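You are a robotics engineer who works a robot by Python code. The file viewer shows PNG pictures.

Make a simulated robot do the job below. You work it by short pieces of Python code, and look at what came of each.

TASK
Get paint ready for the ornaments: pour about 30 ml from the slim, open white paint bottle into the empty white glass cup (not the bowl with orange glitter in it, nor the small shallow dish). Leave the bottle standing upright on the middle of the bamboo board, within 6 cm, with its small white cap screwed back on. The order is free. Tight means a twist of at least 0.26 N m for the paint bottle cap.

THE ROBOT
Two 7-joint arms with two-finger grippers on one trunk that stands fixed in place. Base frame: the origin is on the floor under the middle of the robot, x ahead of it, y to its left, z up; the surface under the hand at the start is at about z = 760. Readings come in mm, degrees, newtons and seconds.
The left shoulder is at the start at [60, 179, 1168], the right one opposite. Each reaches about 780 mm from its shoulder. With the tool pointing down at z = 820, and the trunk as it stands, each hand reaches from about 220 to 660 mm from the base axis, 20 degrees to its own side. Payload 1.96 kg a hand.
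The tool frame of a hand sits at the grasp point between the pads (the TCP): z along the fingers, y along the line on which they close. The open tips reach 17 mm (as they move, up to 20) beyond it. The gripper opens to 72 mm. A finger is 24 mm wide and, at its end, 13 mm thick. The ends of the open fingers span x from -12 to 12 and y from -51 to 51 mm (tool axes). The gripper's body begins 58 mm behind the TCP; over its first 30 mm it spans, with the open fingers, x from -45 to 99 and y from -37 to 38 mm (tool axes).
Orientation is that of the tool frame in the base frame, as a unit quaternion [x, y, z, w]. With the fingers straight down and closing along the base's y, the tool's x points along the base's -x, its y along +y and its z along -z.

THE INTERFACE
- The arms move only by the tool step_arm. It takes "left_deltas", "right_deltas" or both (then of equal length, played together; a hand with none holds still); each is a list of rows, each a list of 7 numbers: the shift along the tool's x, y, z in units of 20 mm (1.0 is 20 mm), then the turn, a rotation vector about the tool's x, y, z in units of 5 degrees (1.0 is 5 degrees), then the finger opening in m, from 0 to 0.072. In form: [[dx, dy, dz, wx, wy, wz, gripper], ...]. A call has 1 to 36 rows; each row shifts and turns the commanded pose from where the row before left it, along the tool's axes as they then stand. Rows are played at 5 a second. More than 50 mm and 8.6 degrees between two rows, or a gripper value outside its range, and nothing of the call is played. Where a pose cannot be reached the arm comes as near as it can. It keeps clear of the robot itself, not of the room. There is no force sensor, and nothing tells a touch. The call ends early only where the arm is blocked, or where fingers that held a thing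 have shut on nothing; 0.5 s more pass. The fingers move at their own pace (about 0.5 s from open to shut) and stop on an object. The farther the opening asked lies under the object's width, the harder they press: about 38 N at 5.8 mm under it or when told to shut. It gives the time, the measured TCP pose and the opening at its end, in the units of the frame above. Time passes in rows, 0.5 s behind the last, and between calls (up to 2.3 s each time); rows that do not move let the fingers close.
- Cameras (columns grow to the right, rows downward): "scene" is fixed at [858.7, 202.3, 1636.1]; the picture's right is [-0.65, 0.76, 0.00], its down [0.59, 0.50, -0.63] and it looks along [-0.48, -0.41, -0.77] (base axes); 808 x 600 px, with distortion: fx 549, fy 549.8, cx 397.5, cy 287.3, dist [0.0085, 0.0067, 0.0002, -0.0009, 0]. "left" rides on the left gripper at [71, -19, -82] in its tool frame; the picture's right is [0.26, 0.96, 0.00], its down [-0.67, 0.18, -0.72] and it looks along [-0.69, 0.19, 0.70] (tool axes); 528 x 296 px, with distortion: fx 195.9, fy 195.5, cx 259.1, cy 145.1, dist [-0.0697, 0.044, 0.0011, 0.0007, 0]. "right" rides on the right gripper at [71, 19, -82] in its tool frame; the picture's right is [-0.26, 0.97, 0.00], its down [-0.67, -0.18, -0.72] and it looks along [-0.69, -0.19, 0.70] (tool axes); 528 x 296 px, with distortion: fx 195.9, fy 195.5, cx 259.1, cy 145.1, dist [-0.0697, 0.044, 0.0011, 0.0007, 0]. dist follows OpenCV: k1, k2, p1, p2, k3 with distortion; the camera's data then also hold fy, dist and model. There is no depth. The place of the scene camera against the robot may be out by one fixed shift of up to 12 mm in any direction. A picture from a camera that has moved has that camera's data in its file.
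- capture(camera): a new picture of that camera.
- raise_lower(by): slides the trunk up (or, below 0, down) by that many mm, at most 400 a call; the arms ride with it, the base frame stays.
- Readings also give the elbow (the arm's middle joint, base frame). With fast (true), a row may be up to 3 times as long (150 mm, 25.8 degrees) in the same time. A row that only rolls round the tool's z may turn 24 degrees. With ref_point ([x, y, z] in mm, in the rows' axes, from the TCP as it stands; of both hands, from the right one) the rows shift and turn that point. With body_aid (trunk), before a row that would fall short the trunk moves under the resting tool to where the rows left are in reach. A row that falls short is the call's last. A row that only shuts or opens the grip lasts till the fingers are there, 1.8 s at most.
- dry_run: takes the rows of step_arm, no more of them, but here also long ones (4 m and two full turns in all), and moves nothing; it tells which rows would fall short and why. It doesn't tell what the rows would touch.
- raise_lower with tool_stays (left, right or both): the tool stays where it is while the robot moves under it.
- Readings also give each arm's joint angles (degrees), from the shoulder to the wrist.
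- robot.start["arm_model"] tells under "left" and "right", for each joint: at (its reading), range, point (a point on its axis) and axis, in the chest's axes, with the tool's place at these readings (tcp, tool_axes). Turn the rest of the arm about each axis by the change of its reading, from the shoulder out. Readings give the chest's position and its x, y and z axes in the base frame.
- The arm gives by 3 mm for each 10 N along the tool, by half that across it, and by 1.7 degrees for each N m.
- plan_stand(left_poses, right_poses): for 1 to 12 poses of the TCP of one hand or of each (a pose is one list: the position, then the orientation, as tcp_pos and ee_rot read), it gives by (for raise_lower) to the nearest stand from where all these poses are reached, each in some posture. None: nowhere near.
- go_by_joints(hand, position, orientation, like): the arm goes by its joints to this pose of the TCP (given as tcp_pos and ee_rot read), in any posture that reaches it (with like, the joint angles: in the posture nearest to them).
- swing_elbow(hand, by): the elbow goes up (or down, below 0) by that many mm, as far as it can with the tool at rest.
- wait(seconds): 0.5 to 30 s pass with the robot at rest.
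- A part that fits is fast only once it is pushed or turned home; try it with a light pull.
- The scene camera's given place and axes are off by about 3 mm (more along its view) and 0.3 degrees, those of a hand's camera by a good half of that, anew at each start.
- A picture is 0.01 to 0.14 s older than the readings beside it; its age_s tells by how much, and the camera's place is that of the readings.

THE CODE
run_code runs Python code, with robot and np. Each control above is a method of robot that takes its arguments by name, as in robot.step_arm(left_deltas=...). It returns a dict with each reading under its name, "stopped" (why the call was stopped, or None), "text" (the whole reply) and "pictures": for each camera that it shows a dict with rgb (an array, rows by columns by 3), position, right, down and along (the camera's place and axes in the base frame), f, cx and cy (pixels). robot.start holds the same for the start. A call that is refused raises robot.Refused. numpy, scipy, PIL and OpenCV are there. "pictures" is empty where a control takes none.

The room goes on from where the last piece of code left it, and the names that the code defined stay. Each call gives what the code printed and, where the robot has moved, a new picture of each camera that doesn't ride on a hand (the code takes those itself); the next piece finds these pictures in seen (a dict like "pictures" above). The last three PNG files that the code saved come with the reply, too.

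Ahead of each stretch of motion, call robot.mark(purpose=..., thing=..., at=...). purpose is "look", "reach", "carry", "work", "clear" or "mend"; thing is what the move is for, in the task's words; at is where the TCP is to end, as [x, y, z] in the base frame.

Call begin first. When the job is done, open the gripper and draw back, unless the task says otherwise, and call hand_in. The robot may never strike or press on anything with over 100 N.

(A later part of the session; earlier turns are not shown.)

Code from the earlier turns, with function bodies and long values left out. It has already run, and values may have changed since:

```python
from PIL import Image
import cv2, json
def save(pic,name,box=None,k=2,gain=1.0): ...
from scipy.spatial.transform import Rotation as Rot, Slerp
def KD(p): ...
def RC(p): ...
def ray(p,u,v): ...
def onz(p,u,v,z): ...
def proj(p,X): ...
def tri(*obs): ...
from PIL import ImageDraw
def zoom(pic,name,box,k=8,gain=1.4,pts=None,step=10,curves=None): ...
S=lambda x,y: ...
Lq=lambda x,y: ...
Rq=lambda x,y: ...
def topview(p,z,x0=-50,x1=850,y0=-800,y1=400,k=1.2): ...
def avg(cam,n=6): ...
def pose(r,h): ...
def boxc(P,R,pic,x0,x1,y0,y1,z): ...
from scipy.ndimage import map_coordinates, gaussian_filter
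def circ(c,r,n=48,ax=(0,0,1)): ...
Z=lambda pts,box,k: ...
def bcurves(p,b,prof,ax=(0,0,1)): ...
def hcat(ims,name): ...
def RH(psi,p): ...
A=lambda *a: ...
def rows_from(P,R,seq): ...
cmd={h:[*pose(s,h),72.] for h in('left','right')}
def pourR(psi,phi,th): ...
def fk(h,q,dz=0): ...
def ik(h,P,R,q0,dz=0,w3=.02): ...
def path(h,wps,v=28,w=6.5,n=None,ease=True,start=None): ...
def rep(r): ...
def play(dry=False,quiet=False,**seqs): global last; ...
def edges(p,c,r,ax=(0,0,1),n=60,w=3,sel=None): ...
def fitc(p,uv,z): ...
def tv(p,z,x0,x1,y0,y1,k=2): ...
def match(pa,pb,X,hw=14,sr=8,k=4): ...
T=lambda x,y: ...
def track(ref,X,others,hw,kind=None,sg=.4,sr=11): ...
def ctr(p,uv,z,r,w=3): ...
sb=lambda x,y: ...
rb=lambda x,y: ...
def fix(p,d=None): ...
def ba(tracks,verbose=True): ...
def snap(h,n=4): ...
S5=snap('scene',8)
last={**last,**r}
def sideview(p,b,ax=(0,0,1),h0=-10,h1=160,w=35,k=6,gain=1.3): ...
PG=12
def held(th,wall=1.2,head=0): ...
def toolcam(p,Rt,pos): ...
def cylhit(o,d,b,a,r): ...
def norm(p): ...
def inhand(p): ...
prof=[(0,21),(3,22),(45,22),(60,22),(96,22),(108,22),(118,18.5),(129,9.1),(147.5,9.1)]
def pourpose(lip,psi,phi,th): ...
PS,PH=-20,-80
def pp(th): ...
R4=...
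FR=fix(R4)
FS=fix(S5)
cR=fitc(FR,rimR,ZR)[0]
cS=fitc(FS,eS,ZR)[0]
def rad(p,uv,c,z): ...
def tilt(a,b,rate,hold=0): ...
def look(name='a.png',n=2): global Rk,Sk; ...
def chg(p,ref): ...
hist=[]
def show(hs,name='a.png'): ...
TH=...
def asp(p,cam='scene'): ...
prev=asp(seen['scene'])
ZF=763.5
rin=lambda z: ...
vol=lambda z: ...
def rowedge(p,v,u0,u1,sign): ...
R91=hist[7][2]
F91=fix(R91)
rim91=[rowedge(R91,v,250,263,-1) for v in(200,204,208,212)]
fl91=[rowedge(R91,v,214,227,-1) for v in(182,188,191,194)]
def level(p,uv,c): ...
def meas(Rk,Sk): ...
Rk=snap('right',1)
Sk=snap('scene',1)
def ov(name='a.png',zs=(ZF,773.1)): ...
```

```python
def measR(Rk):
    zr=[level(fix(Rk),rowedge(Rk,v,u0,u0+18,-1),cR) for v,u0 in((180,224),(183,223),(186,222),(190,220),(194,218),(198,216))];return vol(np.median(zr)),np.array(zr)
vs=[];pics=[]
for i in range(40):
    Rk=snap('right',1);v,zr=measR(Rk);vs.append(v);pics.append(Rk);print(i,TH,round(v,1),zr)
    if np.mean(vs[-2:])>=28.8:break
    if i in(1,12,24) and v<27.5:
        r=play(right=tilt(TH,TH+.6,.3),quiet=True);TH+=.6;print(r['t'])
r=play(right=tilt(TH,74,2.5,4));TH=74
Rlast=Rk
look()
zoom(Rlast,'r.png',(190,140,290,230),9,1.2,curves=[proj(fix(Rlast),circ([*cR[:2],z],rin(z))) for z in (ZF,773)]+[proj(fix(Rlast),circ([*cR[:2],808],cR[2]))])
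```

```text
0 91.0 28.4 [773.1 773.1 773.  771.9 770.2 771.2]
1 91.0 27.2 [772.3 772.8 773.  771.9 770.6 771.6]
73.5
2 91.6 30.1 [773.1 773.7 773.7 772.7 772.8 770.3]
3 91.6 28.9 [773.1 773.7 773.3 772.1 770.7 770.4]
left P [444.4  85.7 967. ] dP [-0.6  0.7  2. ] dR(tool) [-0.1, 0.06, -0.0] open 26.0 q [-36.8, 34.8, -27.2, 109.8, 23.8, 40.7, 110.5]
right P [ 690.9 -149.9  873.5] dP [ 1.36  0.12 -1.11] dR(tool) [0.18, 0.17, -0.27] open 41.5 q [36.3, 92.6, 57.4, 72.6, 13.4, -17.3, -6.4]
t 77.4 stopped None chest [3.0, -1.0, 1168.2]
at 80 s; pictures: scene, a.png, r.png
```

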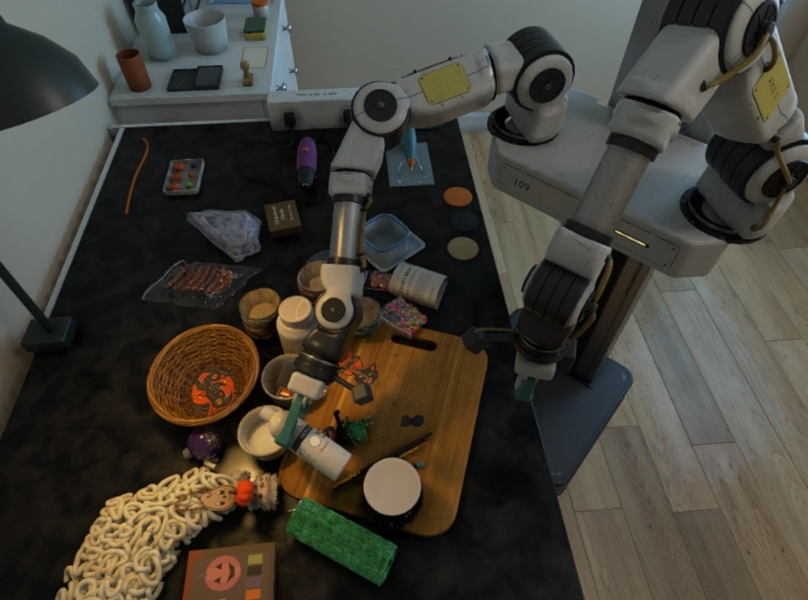

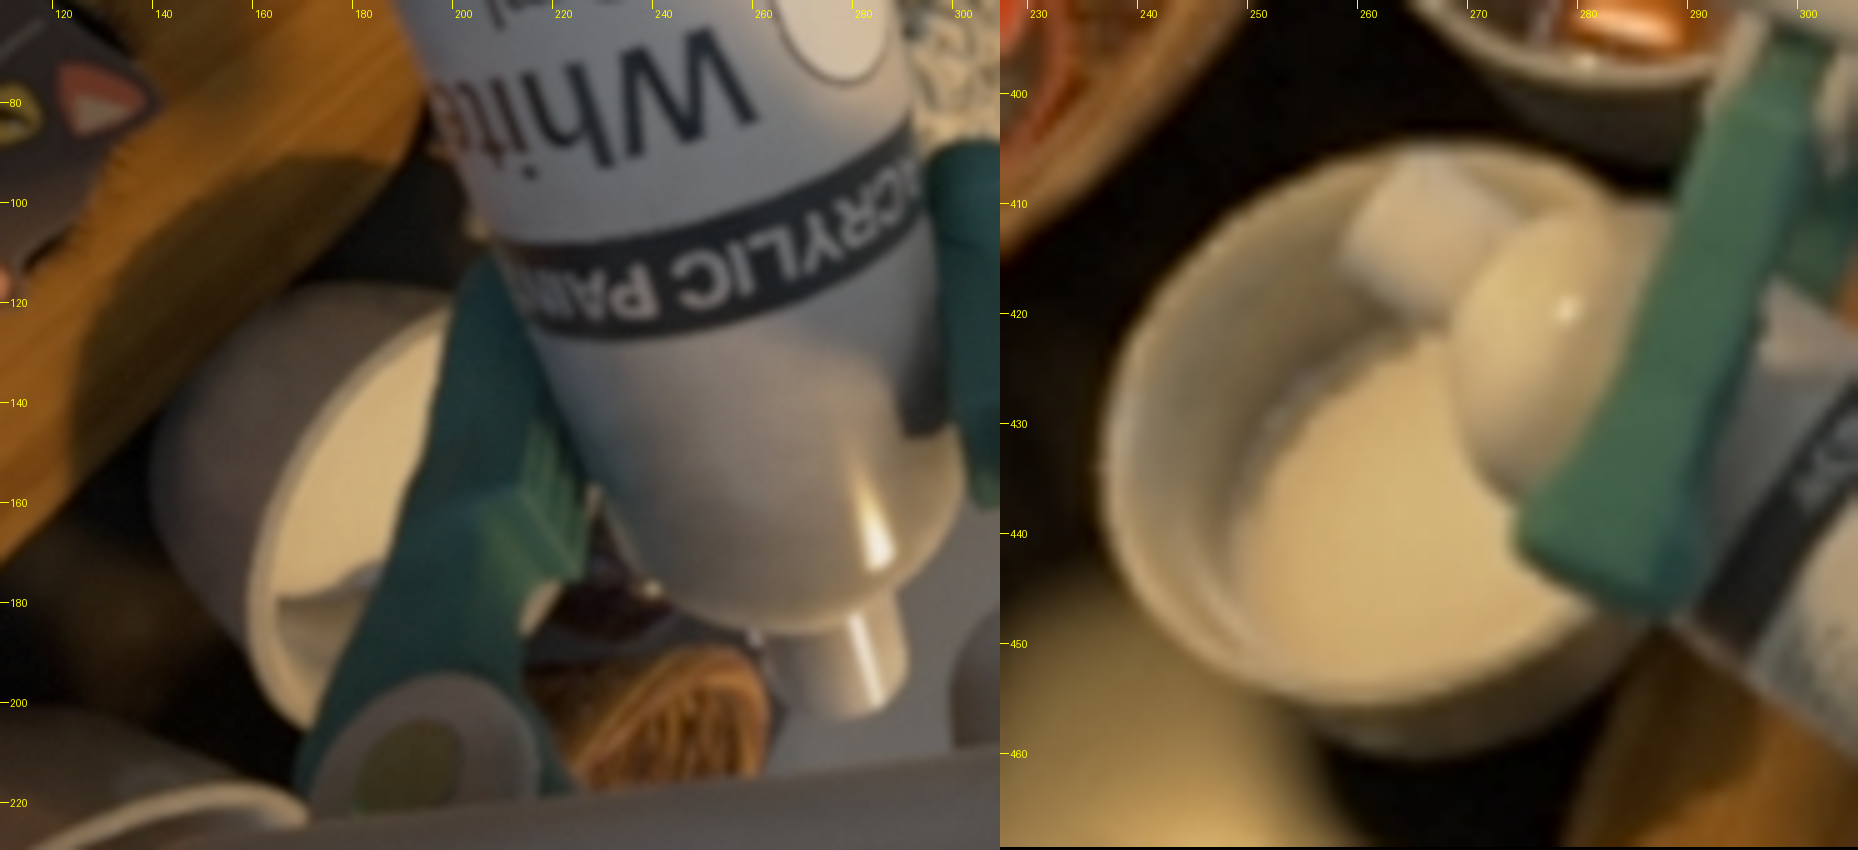

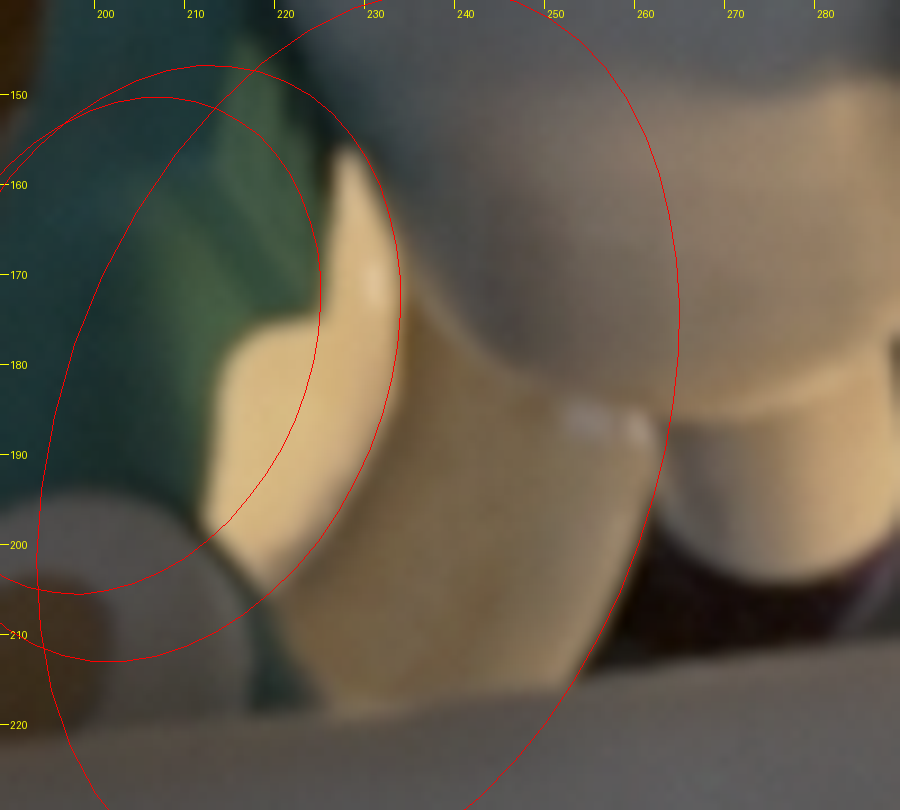

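```python
r=play(right=tilt(74,55,3.2));TH=55
R5=snap('right',2);S10=snap('scene',2);F5=fix(R5)
e=edges(F5,A(*cR[:2],808),cR[2],w=3,sel=lambda a:a[0]+a[1]>262);c5,sd=fitc(F5,e,808)
e4=edges(FR,A(*cR[:2],808),cR[2],w=3,sel=lambda a:a[0]+a[1]>262);c4,_=fitc(FR,e4,808);print(c5,c4,cR)
cc=cR[:2]+(c5-c4)[:2]
hcat([zoom(R5,None,(105,65,205,165),9,1.2),zoom(R5,None,(105,65,205,165),9,1.2,curves=[proj(F5,circ([*cc,z],rin(z))) for z in(ZF,773)]+[proj(F5,circ([*cc,808],cR[2]))])],'a.png')
zoom(R5,'r.png',(0,0,528,296),3,1.2,step=50)
hcat([zoom(S10,None,(228,385,306,469),11,1.2),zoom(S10,None,(228,385,306,469),11,1.2,curves=[proj(FS,circ([*cS[:2],z],rin(z))) for z in (ZF,773)])],'b.png')
b5,a5=inhand(R5)
```

```text
left P [444.3  85.9 967. ] dP [-0.7  0.9  2. ] dR(tool) [-0.1, 0.06, -0.0] open 26.0 q [-36.8, 34.8, -27.2, 109.8, 23.8, 40.7, 110.5]
right P [ 690.9 -153.4  901.3] dP [0.55 1.18 1.22] dR(tool) [0.1, 0.0, -0.16] open 41.5 q [31.4, 83.5, 50.9, 78.2, 18.5, -30.4, -14.7]
t 81.0 stopped None chest [3.0, -0.8, 1168.2]
[ 704.69 -215.6    43.12] [ 704.16 -214.54   43.06] [ 704.2  -214.58   44.63]
inhand [-0.48 -1.29 -0.54 -0.55 -0.11  0.49] med 0.07 axis pitch/roll 12.11 -0.59 mouth [-50.83  -1.83 -11.34]
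at 84 s; pictures: scene, a.png, r.png, b.png
```

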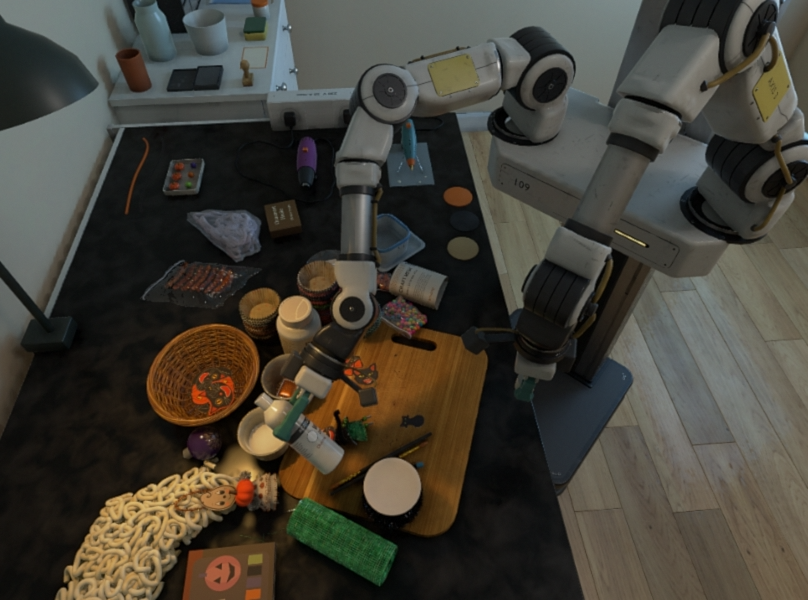

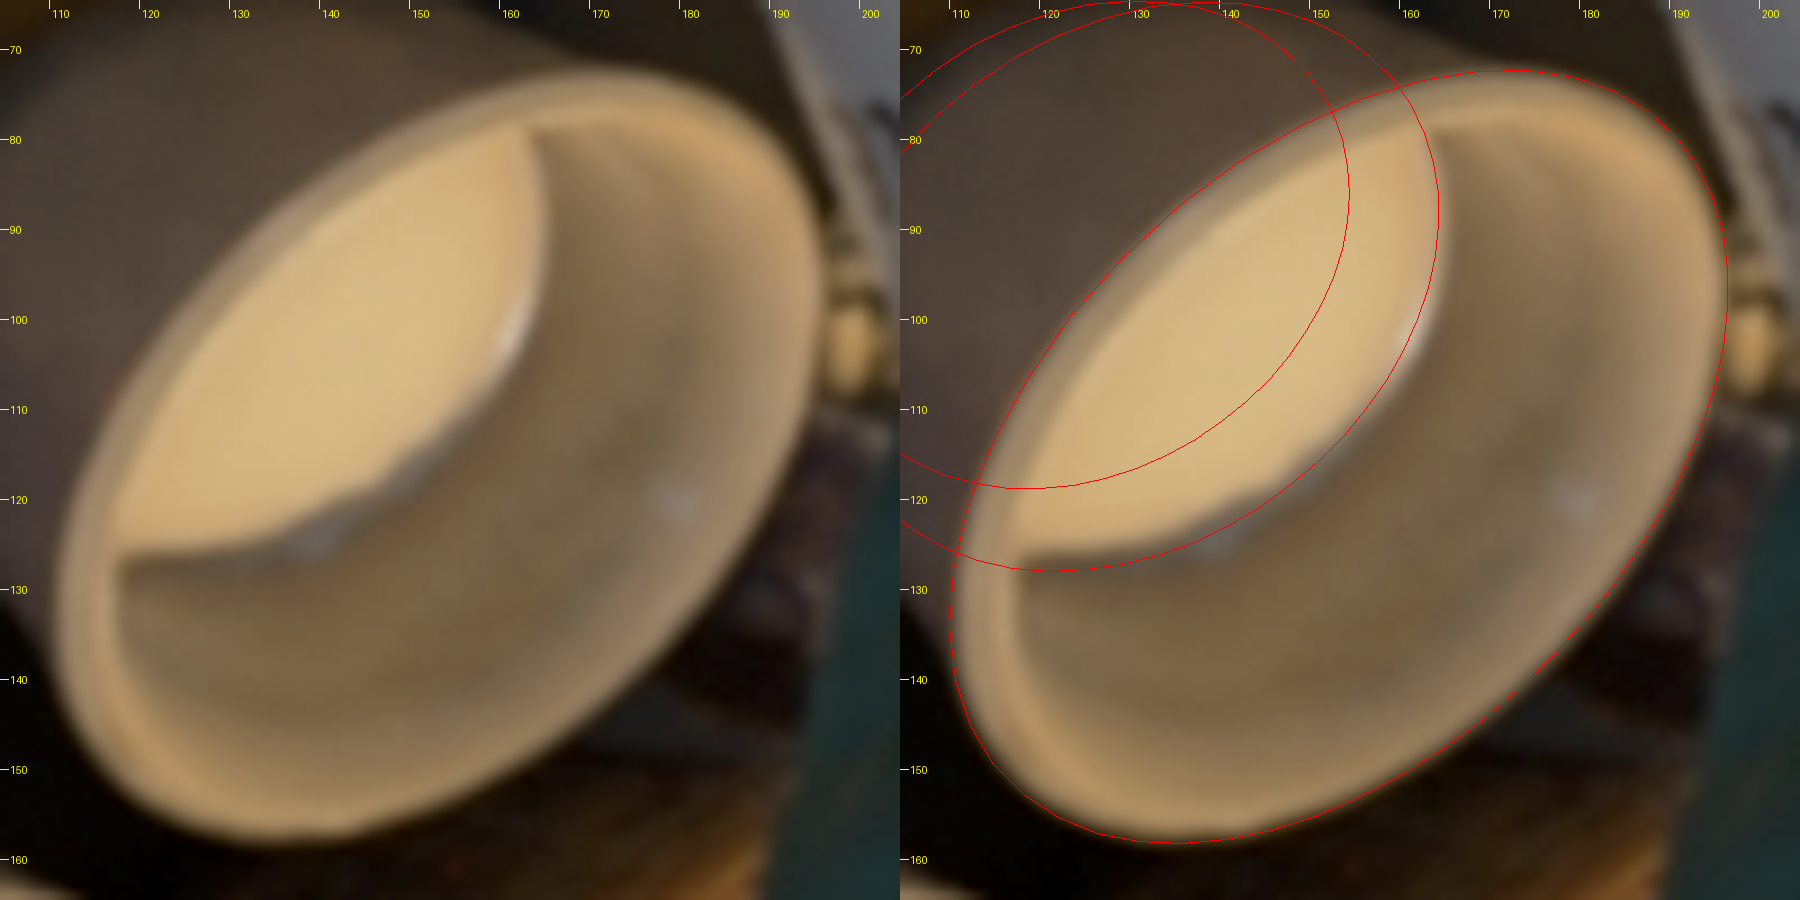

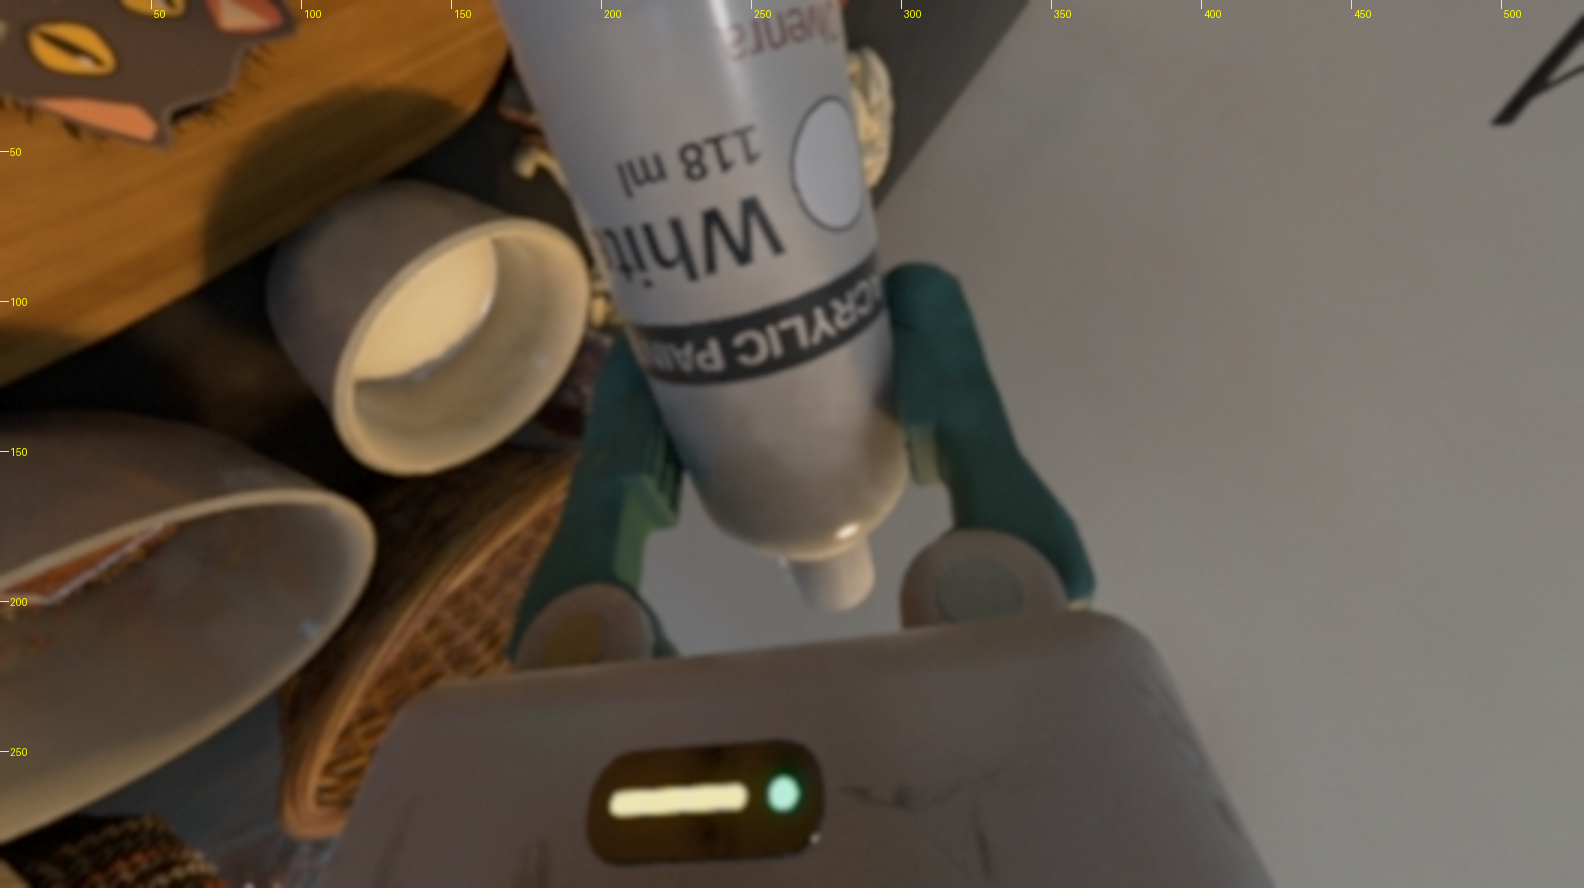

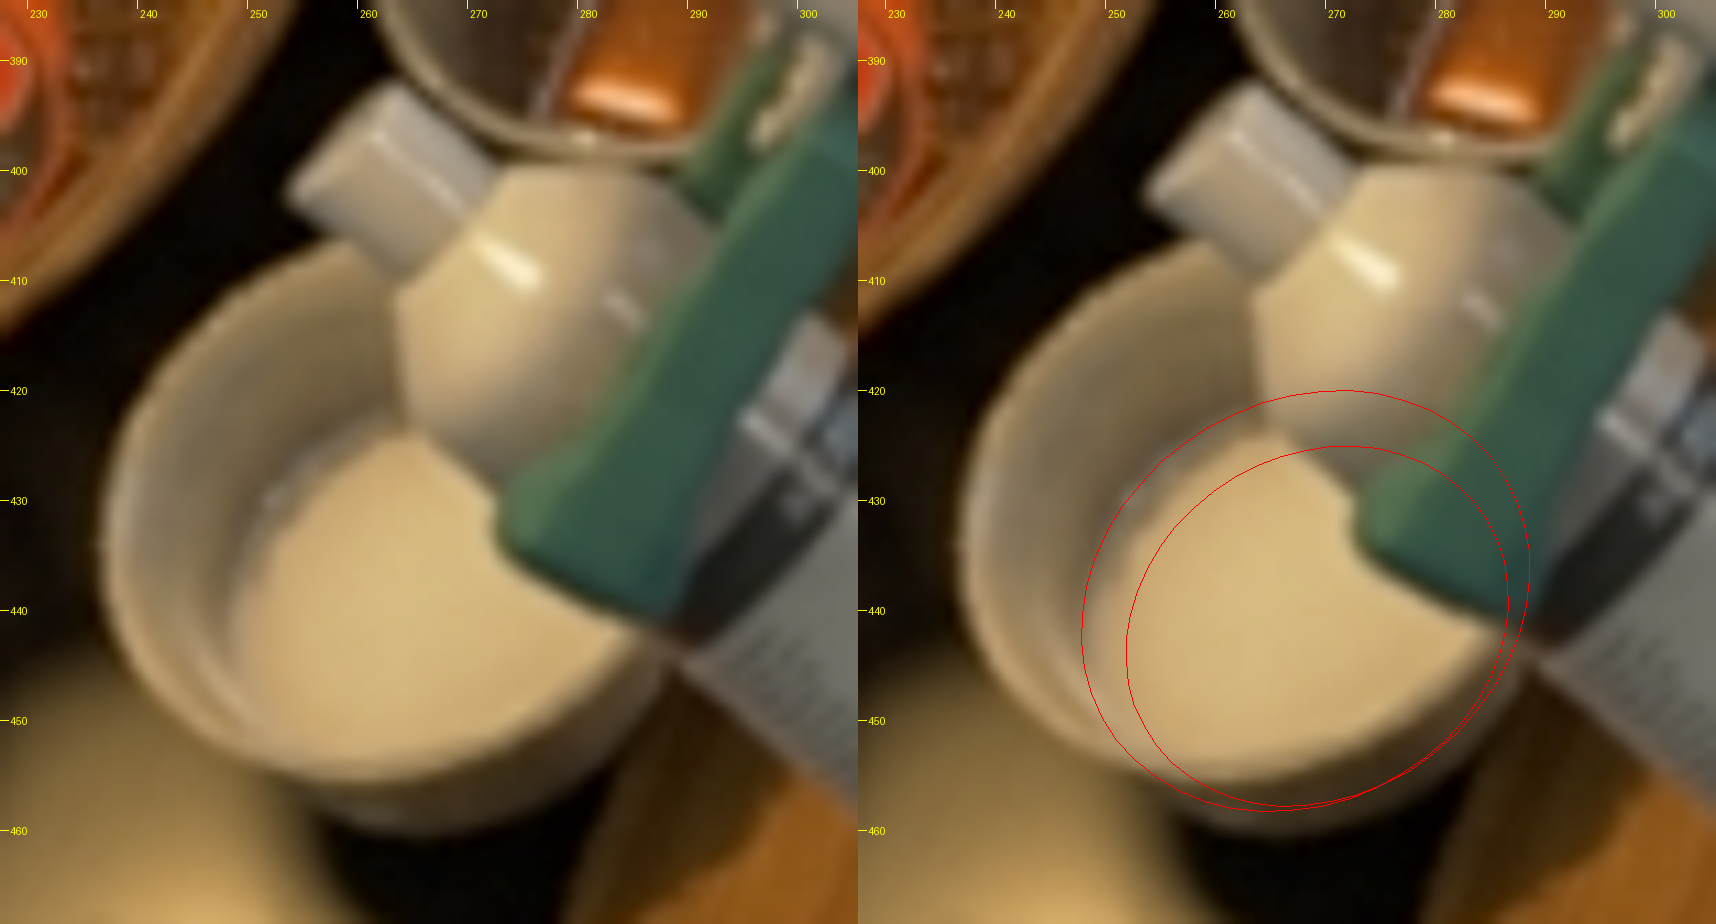

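```python
fr=[h[2] for h in hist[7:]]+pics[:2]
med=np.median([p['rgbf'] for p in fr],0)
im=Image.new('RGB',(600*3,330*3))
for i,p in enumerate(fr):
    d=np.clip(128+3*(p['rgbf']-med),0,255).astype(np.uint8);im.paste(zoom({'rgb':d},None,(212,167,272,200),10,1),((i%3)*600,(i//3)*330))
im.save('a.png')
ims=[]
for p in (hist[7][3],prev,hist[8][3],hist[9][3],S10):
    a=tv(fix(p),766,cS[0]-45,cS[0]+45,cS[1]-45,cS[1]+45,4);m=Image.fromarray(np.clip(a*1.1,0,255).astype(np.uint8));d=ImageDraw.Draw(m);d.ellipse([180-124,180-124,180+124,180+124],outline='red');ims.append(m)
im=Image.new('RGB',(1800,720))
for i,m in enumerate(ims):im.paste(m,(360*i,0))
for i,(p,c) in enumerate(((hist[7][2],cR),(R4,cR),(hist[8][2],cR),(hist[9][2],cR),(R5,cc))):
    a=tv(fix(p),766,c[0]-45,c[0]+45,c[1]-45,c[1]+45,4);m=Image.fromarray(np.clip(a*1.1,0,255).astype(np.uint8));d=ImageDraw.Draw(m);d.ellipse([180-124,180-124,180+124,180+124],outline='red');im.paste(m,(360*i,360))
im.save('b.png')
# unwrap the wall
def unwrap(p,c,a0,a1):
    an,zz=np.meshgrid(np.radians(np.arange(a0,a1,.2)),np.arange(785,758,-1/12));r_=rin(zz)
    uv=proj(p,np.stack([c[0]+r_*np.cos(an),c[1]+r_*np.sin(an),zz],-1).reshape(-1,3)).reshape(*an.shape,2).astype('f')
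    m=Image.fromarray(np.clip(cv2.remap(p['rgbf'].astype('f'),uv[...,0],uv[...,1],cv2.INTER_CUBIC)*1.15,0,255).astype(np.uint8));d=ImageDraw.Draw(m)
    for z in(763.5,768,773,778):
        for x in range(0,m.width,40):d.line([(x,(785-z)*12),(x+6,(785-z)*12)],fill='red')
        d.text((0,(785-z)*12),str(z),fill='yellow')
    return m
im=Image.new('RGB',(1800,660))
for i,(p,c,a) in enumerate(((FR,cR,-140),(F5,cc,-140),(FS,cS,-190),(fix(S10),cS,-190))): im.paste(unwrap(p,c,a,a+178),((i%2)*900,(i//2)*330))
im.save('r.png')
```

```text
at 84 s; pictures: a.png, b.png, r.png
```

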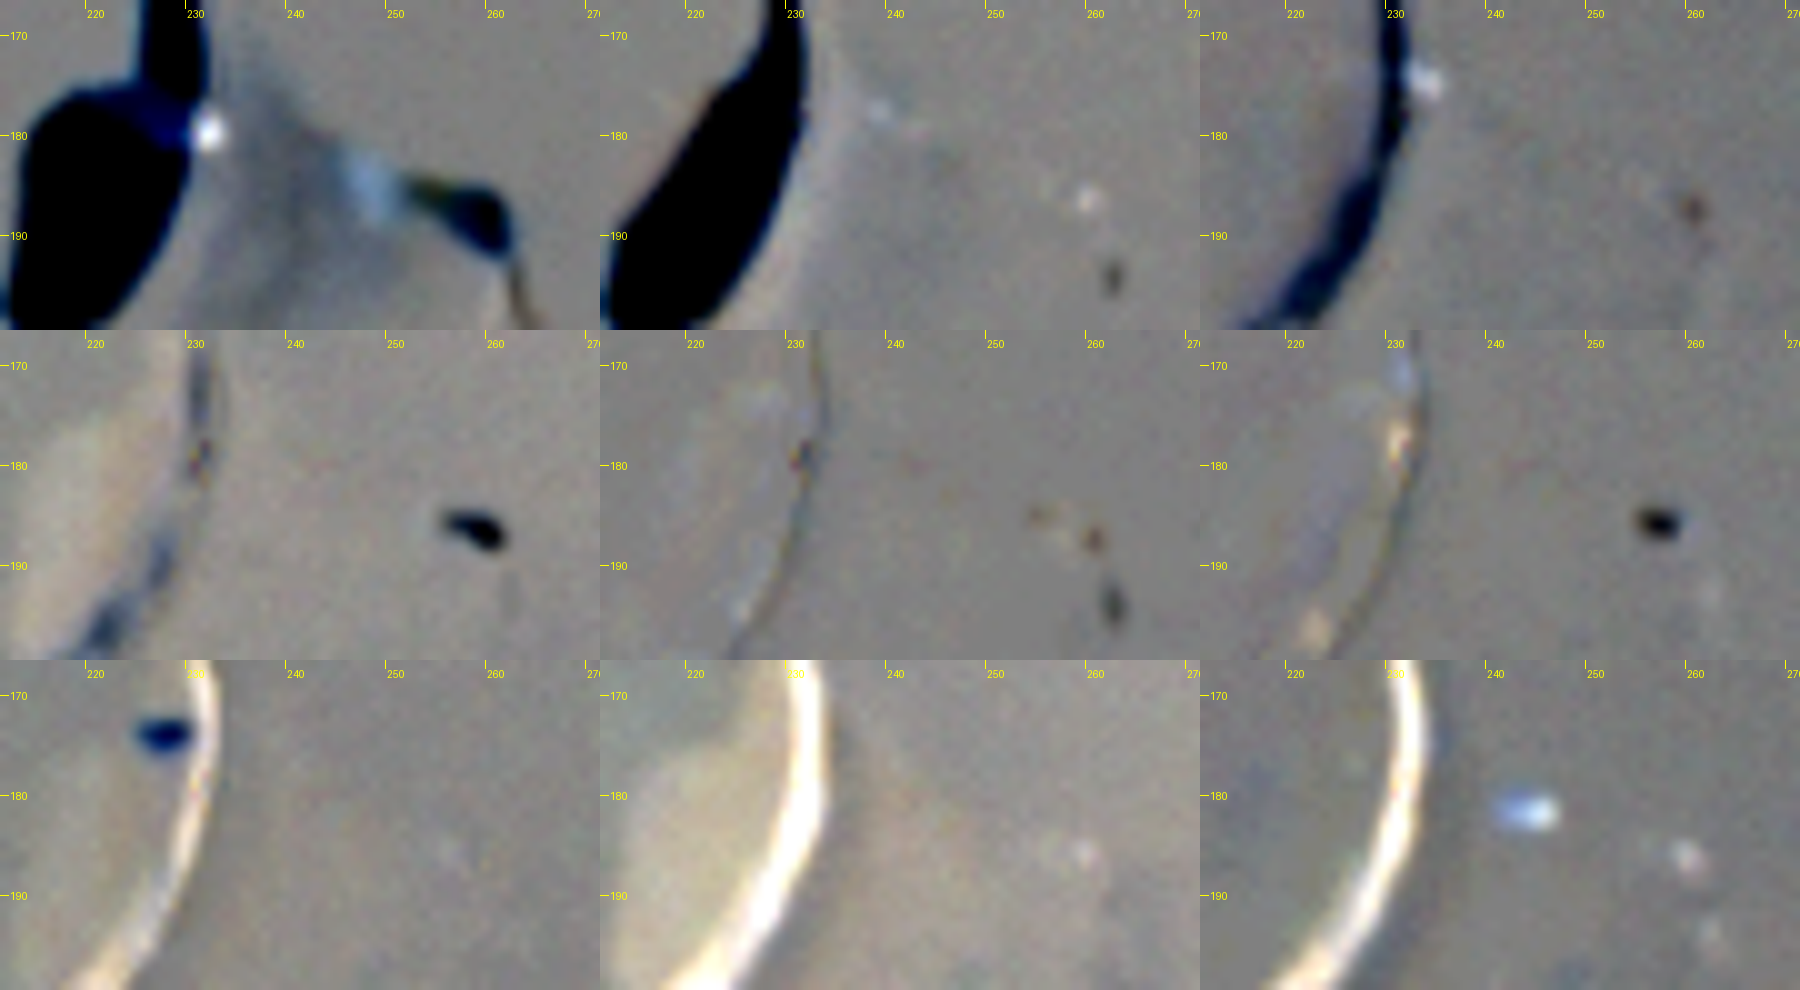

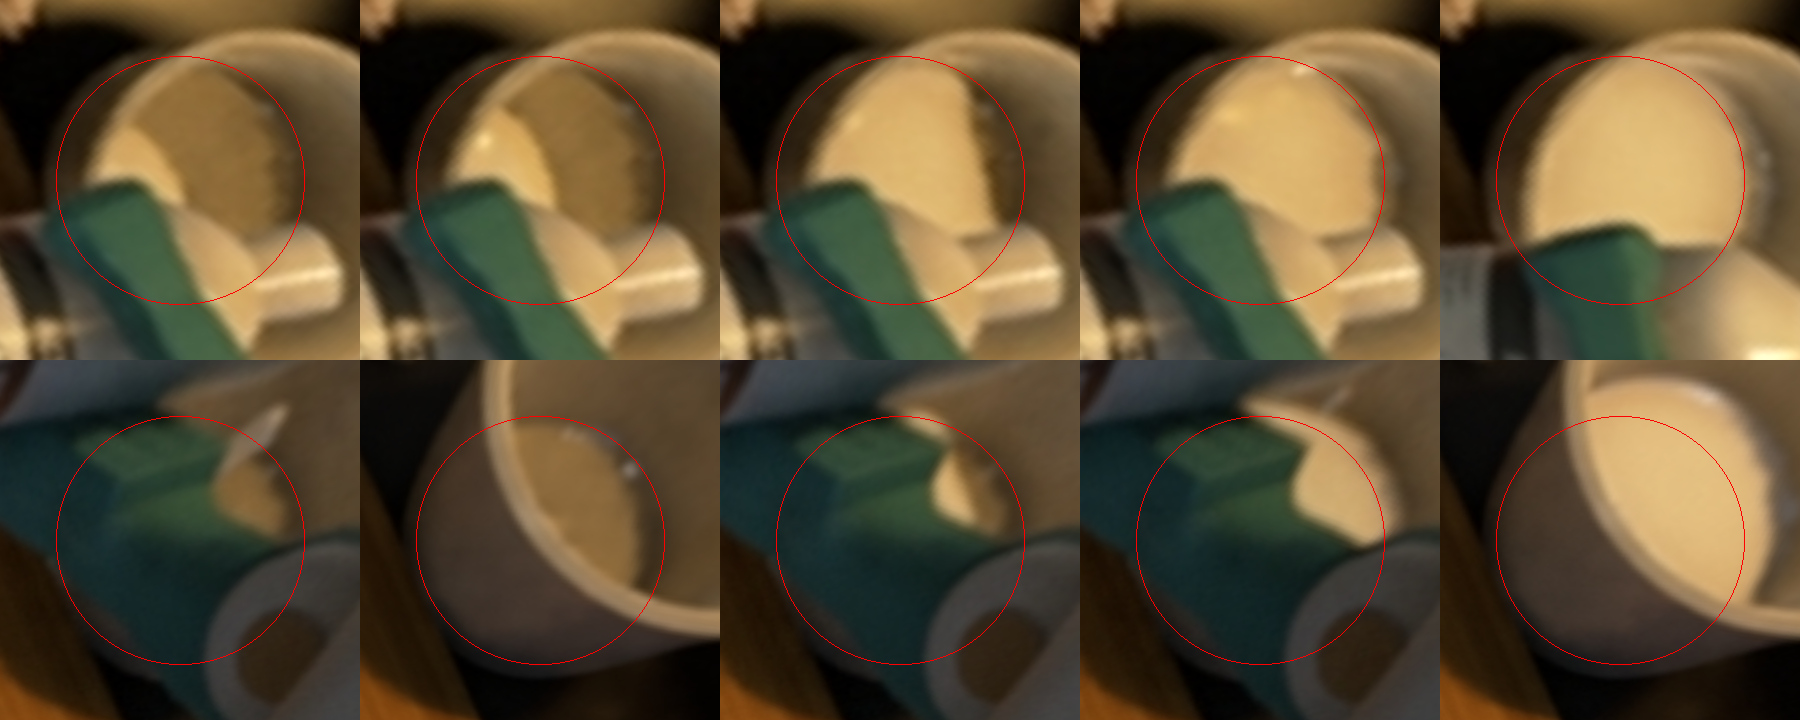

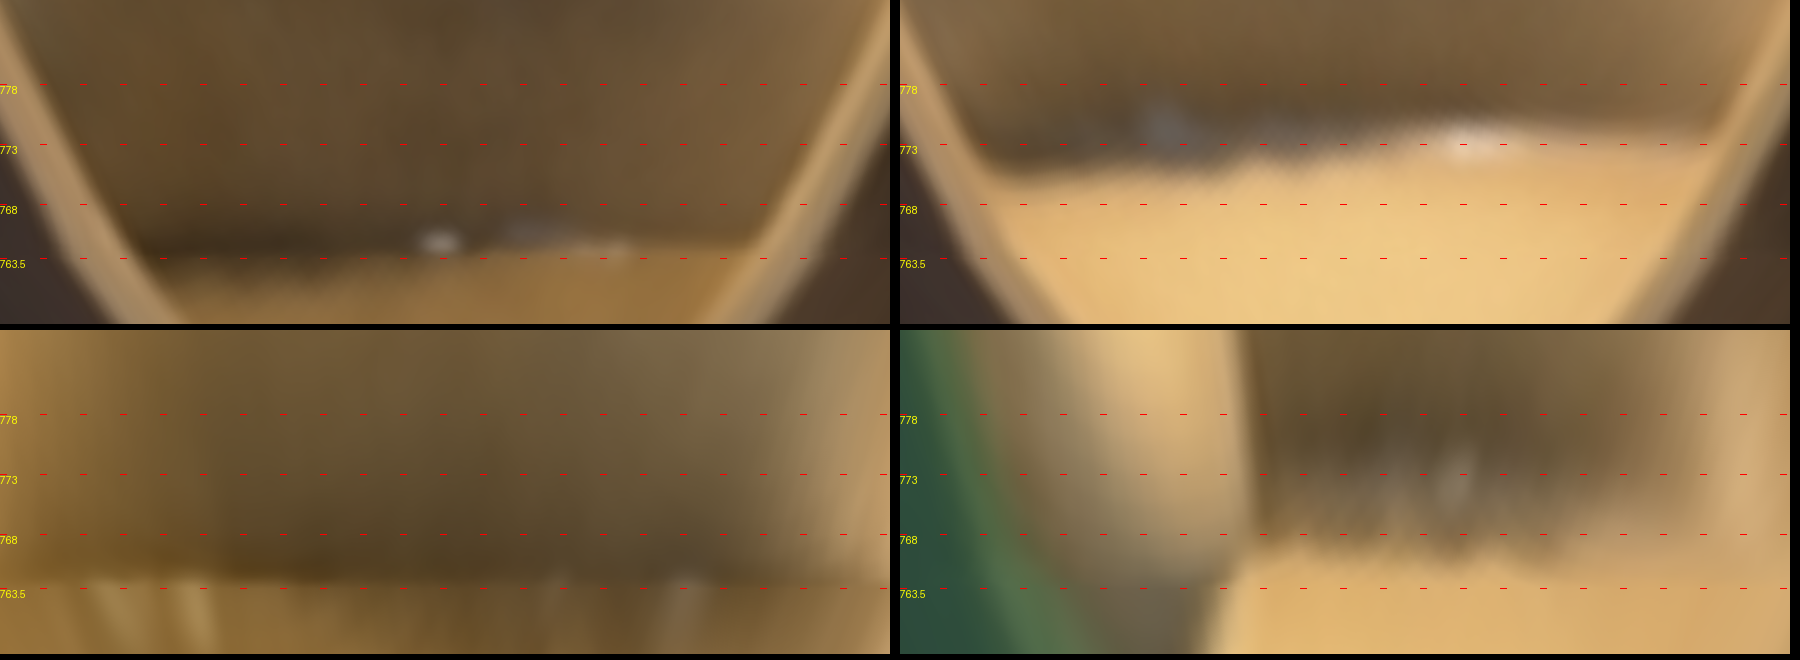

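```python
PL=A(505,-95,774)
robot.mark(purpose='carry',thing='paint bottle',at=[505,-95,870])
r=robot.raise_lower(by=60);last={**last,**r}
for h in cmd: cmd[h][0]=cmd[h][0]+A(0,0,60)
rep(last)
wps=[(A(610,-125,965),pourR(-3,PH,10)[0],34),(A(520,-99,925),RH(21,PG),34),(A(505,-95,880),RH(25,PG),34)]
q=path('right',wps,v=24,w=6)
d=play(dry=True,right=q)
if 'every row' in d['text']:
    r=play(right=q);print(r['right_elbow'])
    R6=snap('right',2);S11=snap('scene',2);b6,a6=inhand(R6)
    P,R=cmd['right'][:2];print(P+R.apply(b6),R.apply(a6),R.inv().apply(R6['position']-P))
    zoom(S11,'a.png',(300,270,480,470),5,1.3,step=20,curves=bcurves(fix(S11),P+R.apply(b6),[prof[i] for i in(0,5,8)],R.apply(a6))+[proj(fix(S11),circ(PL,22))])
    zoom(R6,'r.png',(0,0,528,296),2,1.2,step=50)
```

```text
left P [ 446.5   85.7 1025.9] dP [1.5 0.7 0.9] dR(tool) [-0.1, 0.06, -0.0] open 26.0 q [-36.8, 35.0, -27.2, 109.8, 24.0, 40.7, 110.3]
right P [ 689.7 -153.4  958.5] dP [-0.65  1.18 -1.58] dR(tool) [0.1, 0.0, -0.16] open 40.7 q [31.5, 83.7, 51.0, 78.2, 18.4, -30.6, -14.9]
t 85.3 stopped None chest [3.3, -1.7, 1228.1]
18 every row is in reach
left P [ 445.6   86.  1026.4] dP [0.6 1.  1.4] dR(tool) [-0.1, 0.06, -0.0] open 26.0 q [-36.8, 35.0, -27.2, 109.7, 23.9, 40.8, 110.4]
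right P [504.  -93.9 882.8] dP [-1.   1.1  2.8] dR(tool) [0.1, -0.08, 0.24] open 40.7 q [25.5, 85.9, 21.2, 104.8, -40.7, -70.4, -22.9]
t 90.1 stopped None chest [2.1, -0.9, 1227.4]
[310.6, -282.9, 1214.9]
inhand [-0.5  -1.29 -0.56 -0.62 -0.19  0.34] med 0.07 axis pitch/roll 12.19 -0.46 mouth [-50.83  -1.7  -11.44]
[505.1  -95.52 784.61] [ 0.   -0.01  1.  ] [ 69.52  20.63 -83.68]
at 90 s; pictures: scene, a.png, r.png
```

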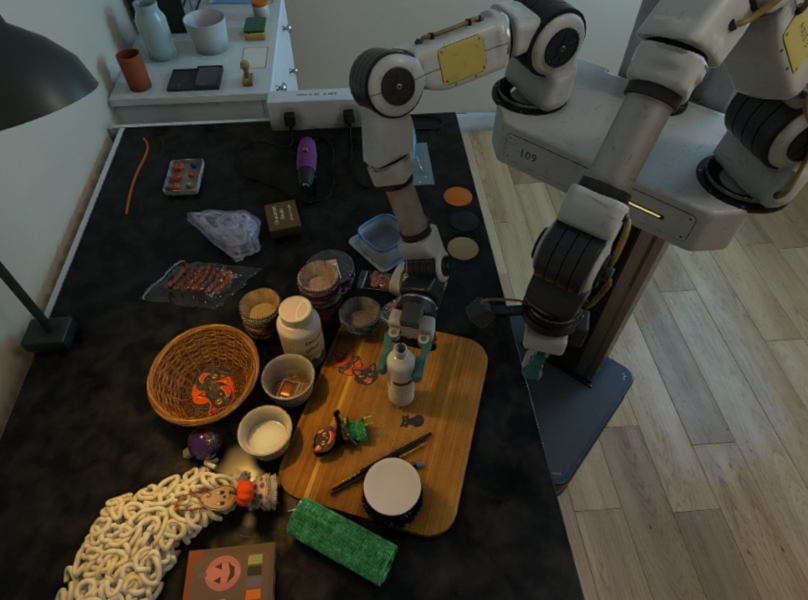

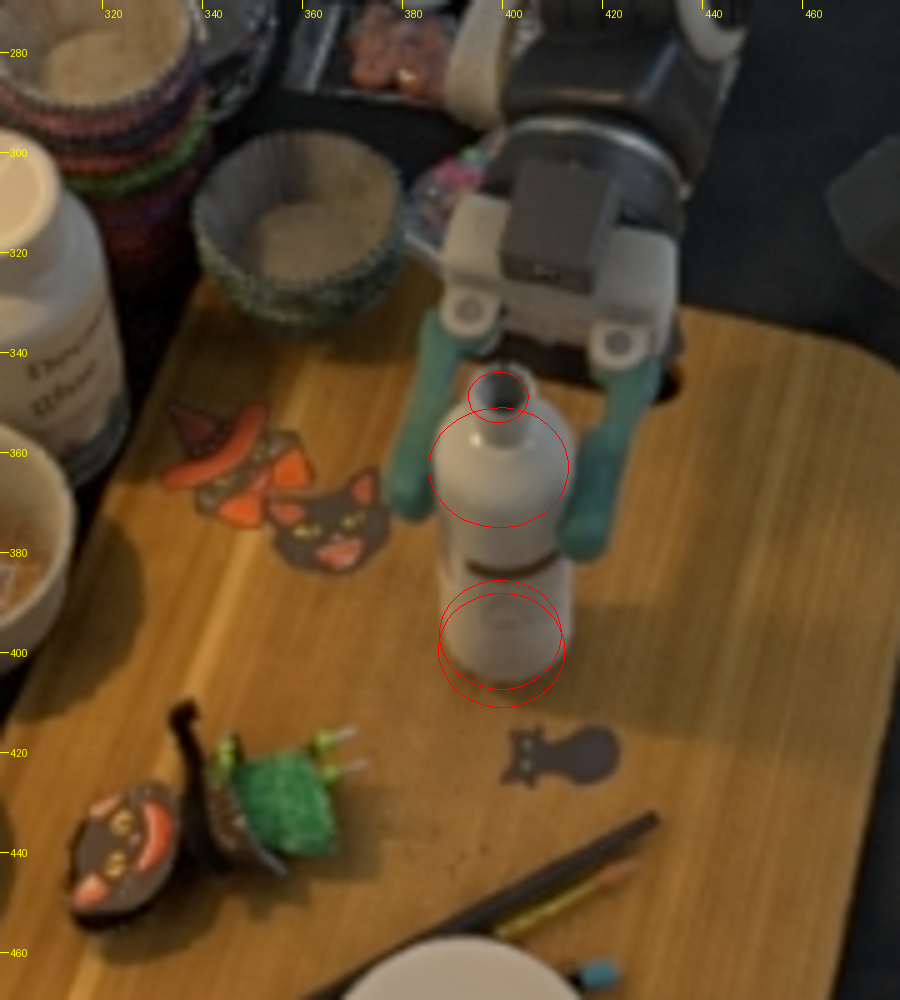

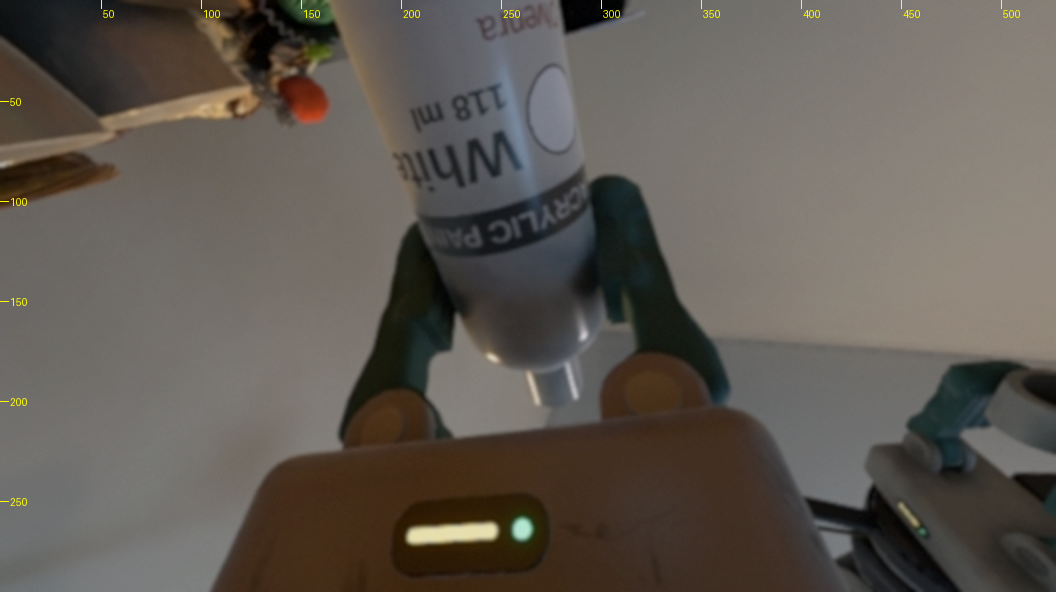

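```python
def mouthpx(p,c,r=7.5,w=2):
    z=c[2]
    for i in range(3):
        a,sd=fitc(p,edges(p,c,r,w=w),z);c=A(a[0],a[1],z);r=a[2]
    return proj(p,c)[0],a,sd
def shift(pa,pb,box):
    a=pa['rgbf'].mean(2).astype('f');b=pb['rgbf'].mean(2).astype('f');x0,y0,x1,y1=box
    m=cv2.matchTemplate(b[y0-8:y1+8,x0-8:x1+8],a[y0:y1,x0:x1],cv2.TM_CCOEFF_NORMED);i,j=np.unravel_index(m.argmax(),m.shape)
    W=np.float32([[1,0,x0+j-8],[0,1,y0+i-8]]);cc_,W=cv2.findTransformECC(a[y0:y1,x0:x1].copy(),b,W,cv2.MOTION_TRANSLATION,(3,50,1e-5),None,1);return W[:,2]-[x0,y0]
Rpl=RH(25,11.8)*Rot.from_rotvec([0,0,-.3],degrees=True)
r=play(right=path('right',[(A(505,-95,867.5),Rpl,34)],v=3.5))
R7=snap('right',2);S12=snap('scene',2);inhand(R7)
print(shift(S11,S12,(392,340,408,358)),shift(S11,S12,(398,300,426,330)),'per 12.5mm',proj(fix(S11),[505,-95,921.5])-proj(fix(S11),[505,-95,934]),proj(fix(S11),[450,-120,925])-proj(fix(S11),[450,-120,937.5]))
print(R7['position']-R6['position'])
zoom(S12,'a.png',(360,320,445,430),9,1.3,curves=[proj(fix(S11),circ(PL,22))])
```

```text
left P [ 445.6   86.  1026.4] dP [0.6 1.  1.4] dR(tool) [-0.0, 0.0, -0.0] open 26.0 q [-36.8, 35.0, -27.2, 109.7, 23.9, 40.8, 110.4]
right P [504.8 -94.  867.9] dP [-0.2  1.   0.4] dR(tool) [-0.11, 0.13, 0.11] open 40.7 q [24.8, 88.5, 20.5, 102.0, -41.3, -70.7, -22.8]
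t 91.6 stopped None chest [2.0, -0.8, 1227.4]
inhand [-0.49 -1.3  -0.56 -0.59 -0.19  0.34] med 0.07 axis pitch/roll 12.19 -0.45 mouth [-50.83  -1.7  -11.44]
[0.04 4.06] [-0.02  4.61] per 12.5mm [[-0.02  4.48]] [[-0.14  4.66]]
[  2.1  -0.6 -13.1]
at 92 s; pictures: scene, a.png
```

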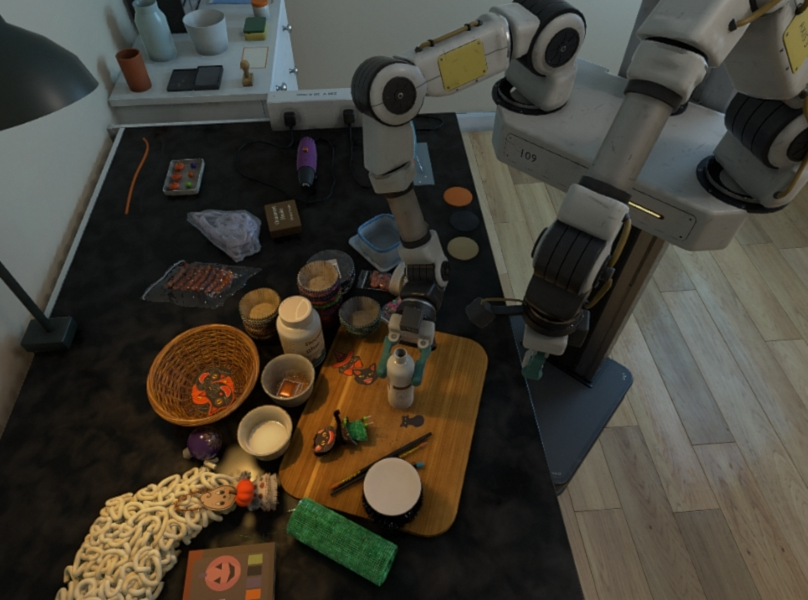

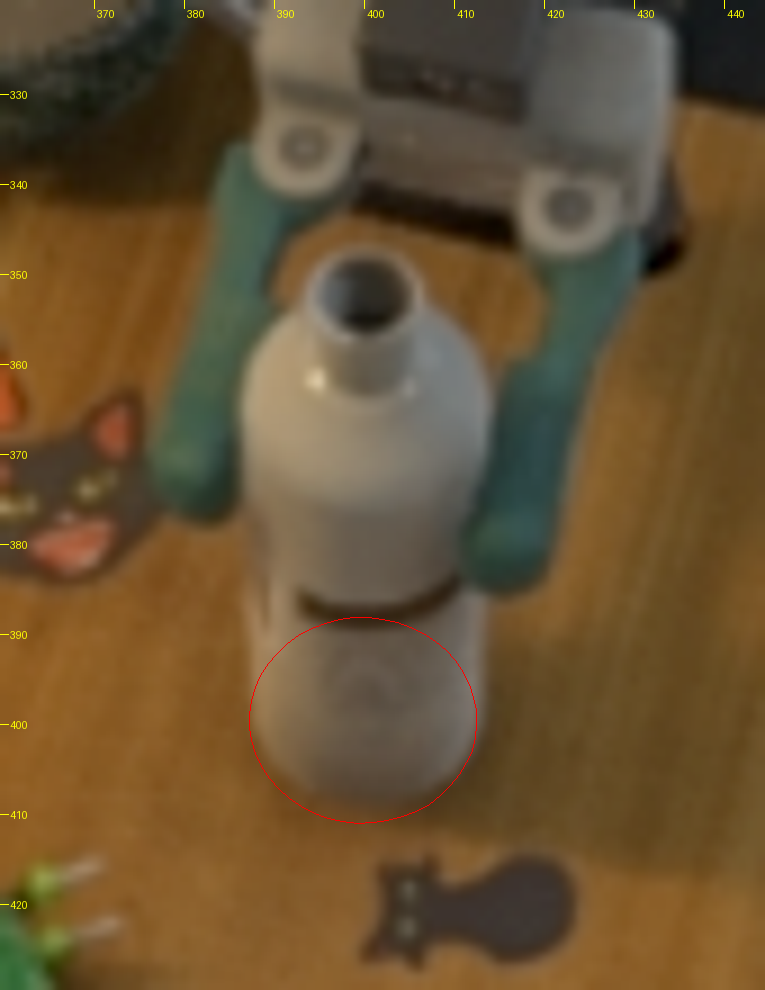

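```python
Y0=140
seq=[(A(498,-80,985),RH(Y0-3,90),0),(A(505,-95,955),RH(Y0,90),0)]+[(A(505,-95,931),RH(Y0-a,90),0) for a in range(0,361,20)]
d=play(dry=True,left=seq)
robot.mark(purpose='carry',thing='small white cap',at=[505,-95,932])
ql=path('left',[(A(498,-80,985),RH(Y0-5,90),0)],v=24)
qr=path('right',[(A(505,-95,866),Rpl,34)],n=2);qr+=[qr[-1]]*(len(ql)-2)
d=play(dry=True,left=ql,right=qr)
if 'every row' in d['text']:
    r=play(left=ql,right=qr);print(r['text'])
    L6=snap('left',3);R8=snap('right',2);S13=snap('scene',2);inhand(R8)
    print(shift(S12,S13,(393,346,407,360)),shift(S12,S13,(388,380,408,400)))
    zoom(L6,'l.png',(130,0,400,220),5,1.3,step=20,curves=[proj(fix(L6),circ([504.5,-95,921.5],9.1))])
    zoom(R8,'r.png',(180,100,400,240),5,1.3,step=20)
```

```text
21 every row is in reach
10 every row is in reach
left P [498.5 -79.9 985.8] dP [0.5 0.1 0.8] dR(tool) [-0.06, 0.15, -0.08] open 26.0 q [-47.8, 59.9, -27.5, 73.7, 30.0, 53.3, 149.2]
right P [504.1 -95.3 867.9] dP [-0.9 -0.3  1.9] dR(tool) [-0.11, 0.13, 0.11] open 40.7 q [24.8, 88.7, 20.5, 101.6, -41.4, -70.7, -22.7]
t 93.8 stopped None chest [1.9, -1.4, 1227.5]
t: 93.8
left_tcp_pos: [498.5, -79.9, 985.8]
left_ee_rot: [0.924, -0.382, 0.001, 0.001]
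left_opening: 26.0
left_joint angles: [-47.8, 59.9, -27.5, 73.7, 30.0, 53.3, 149.2]
left_elbow: [238.7, 6.7, 1338.6]
right_tcp_pos: [504.1, -95.3, 867.9]
right_ee_rot: [-0.17, 0.758, 0.136, 0.615]
right_opening: 40.7
right_joint angles: [24.8, 88.7, 20.5, 101.6, -41.4, -70.7, -22.7]
right_elbow: [309.8, -282.1, 1204.0]
left joints allow a turn about the tool's z of: [350.0, -20.0]
right joints allow a turn about the tool's z of: [240.0, -210.0]
trunk travel left (down, up): [-773.0, 217.0]
chest position: [1.9, -1.4, 1227.5]
chest axes: [[1.0, 0.0, -0.0021], [0.0, 1.0, 0.0011], [0.0021, -0.0011, 1.0]]
inhand [-0.49 -1.28 -0.55 -0.64 -0.18  0.32] med 0.07 axis pitch/roll 12.18 -0.45 mouth [-50.83  -1.68 -11.41]
[-0.77  0.51] [-0.44  0.54]
at 94 s; pictures: scene, l.png, r.png
```

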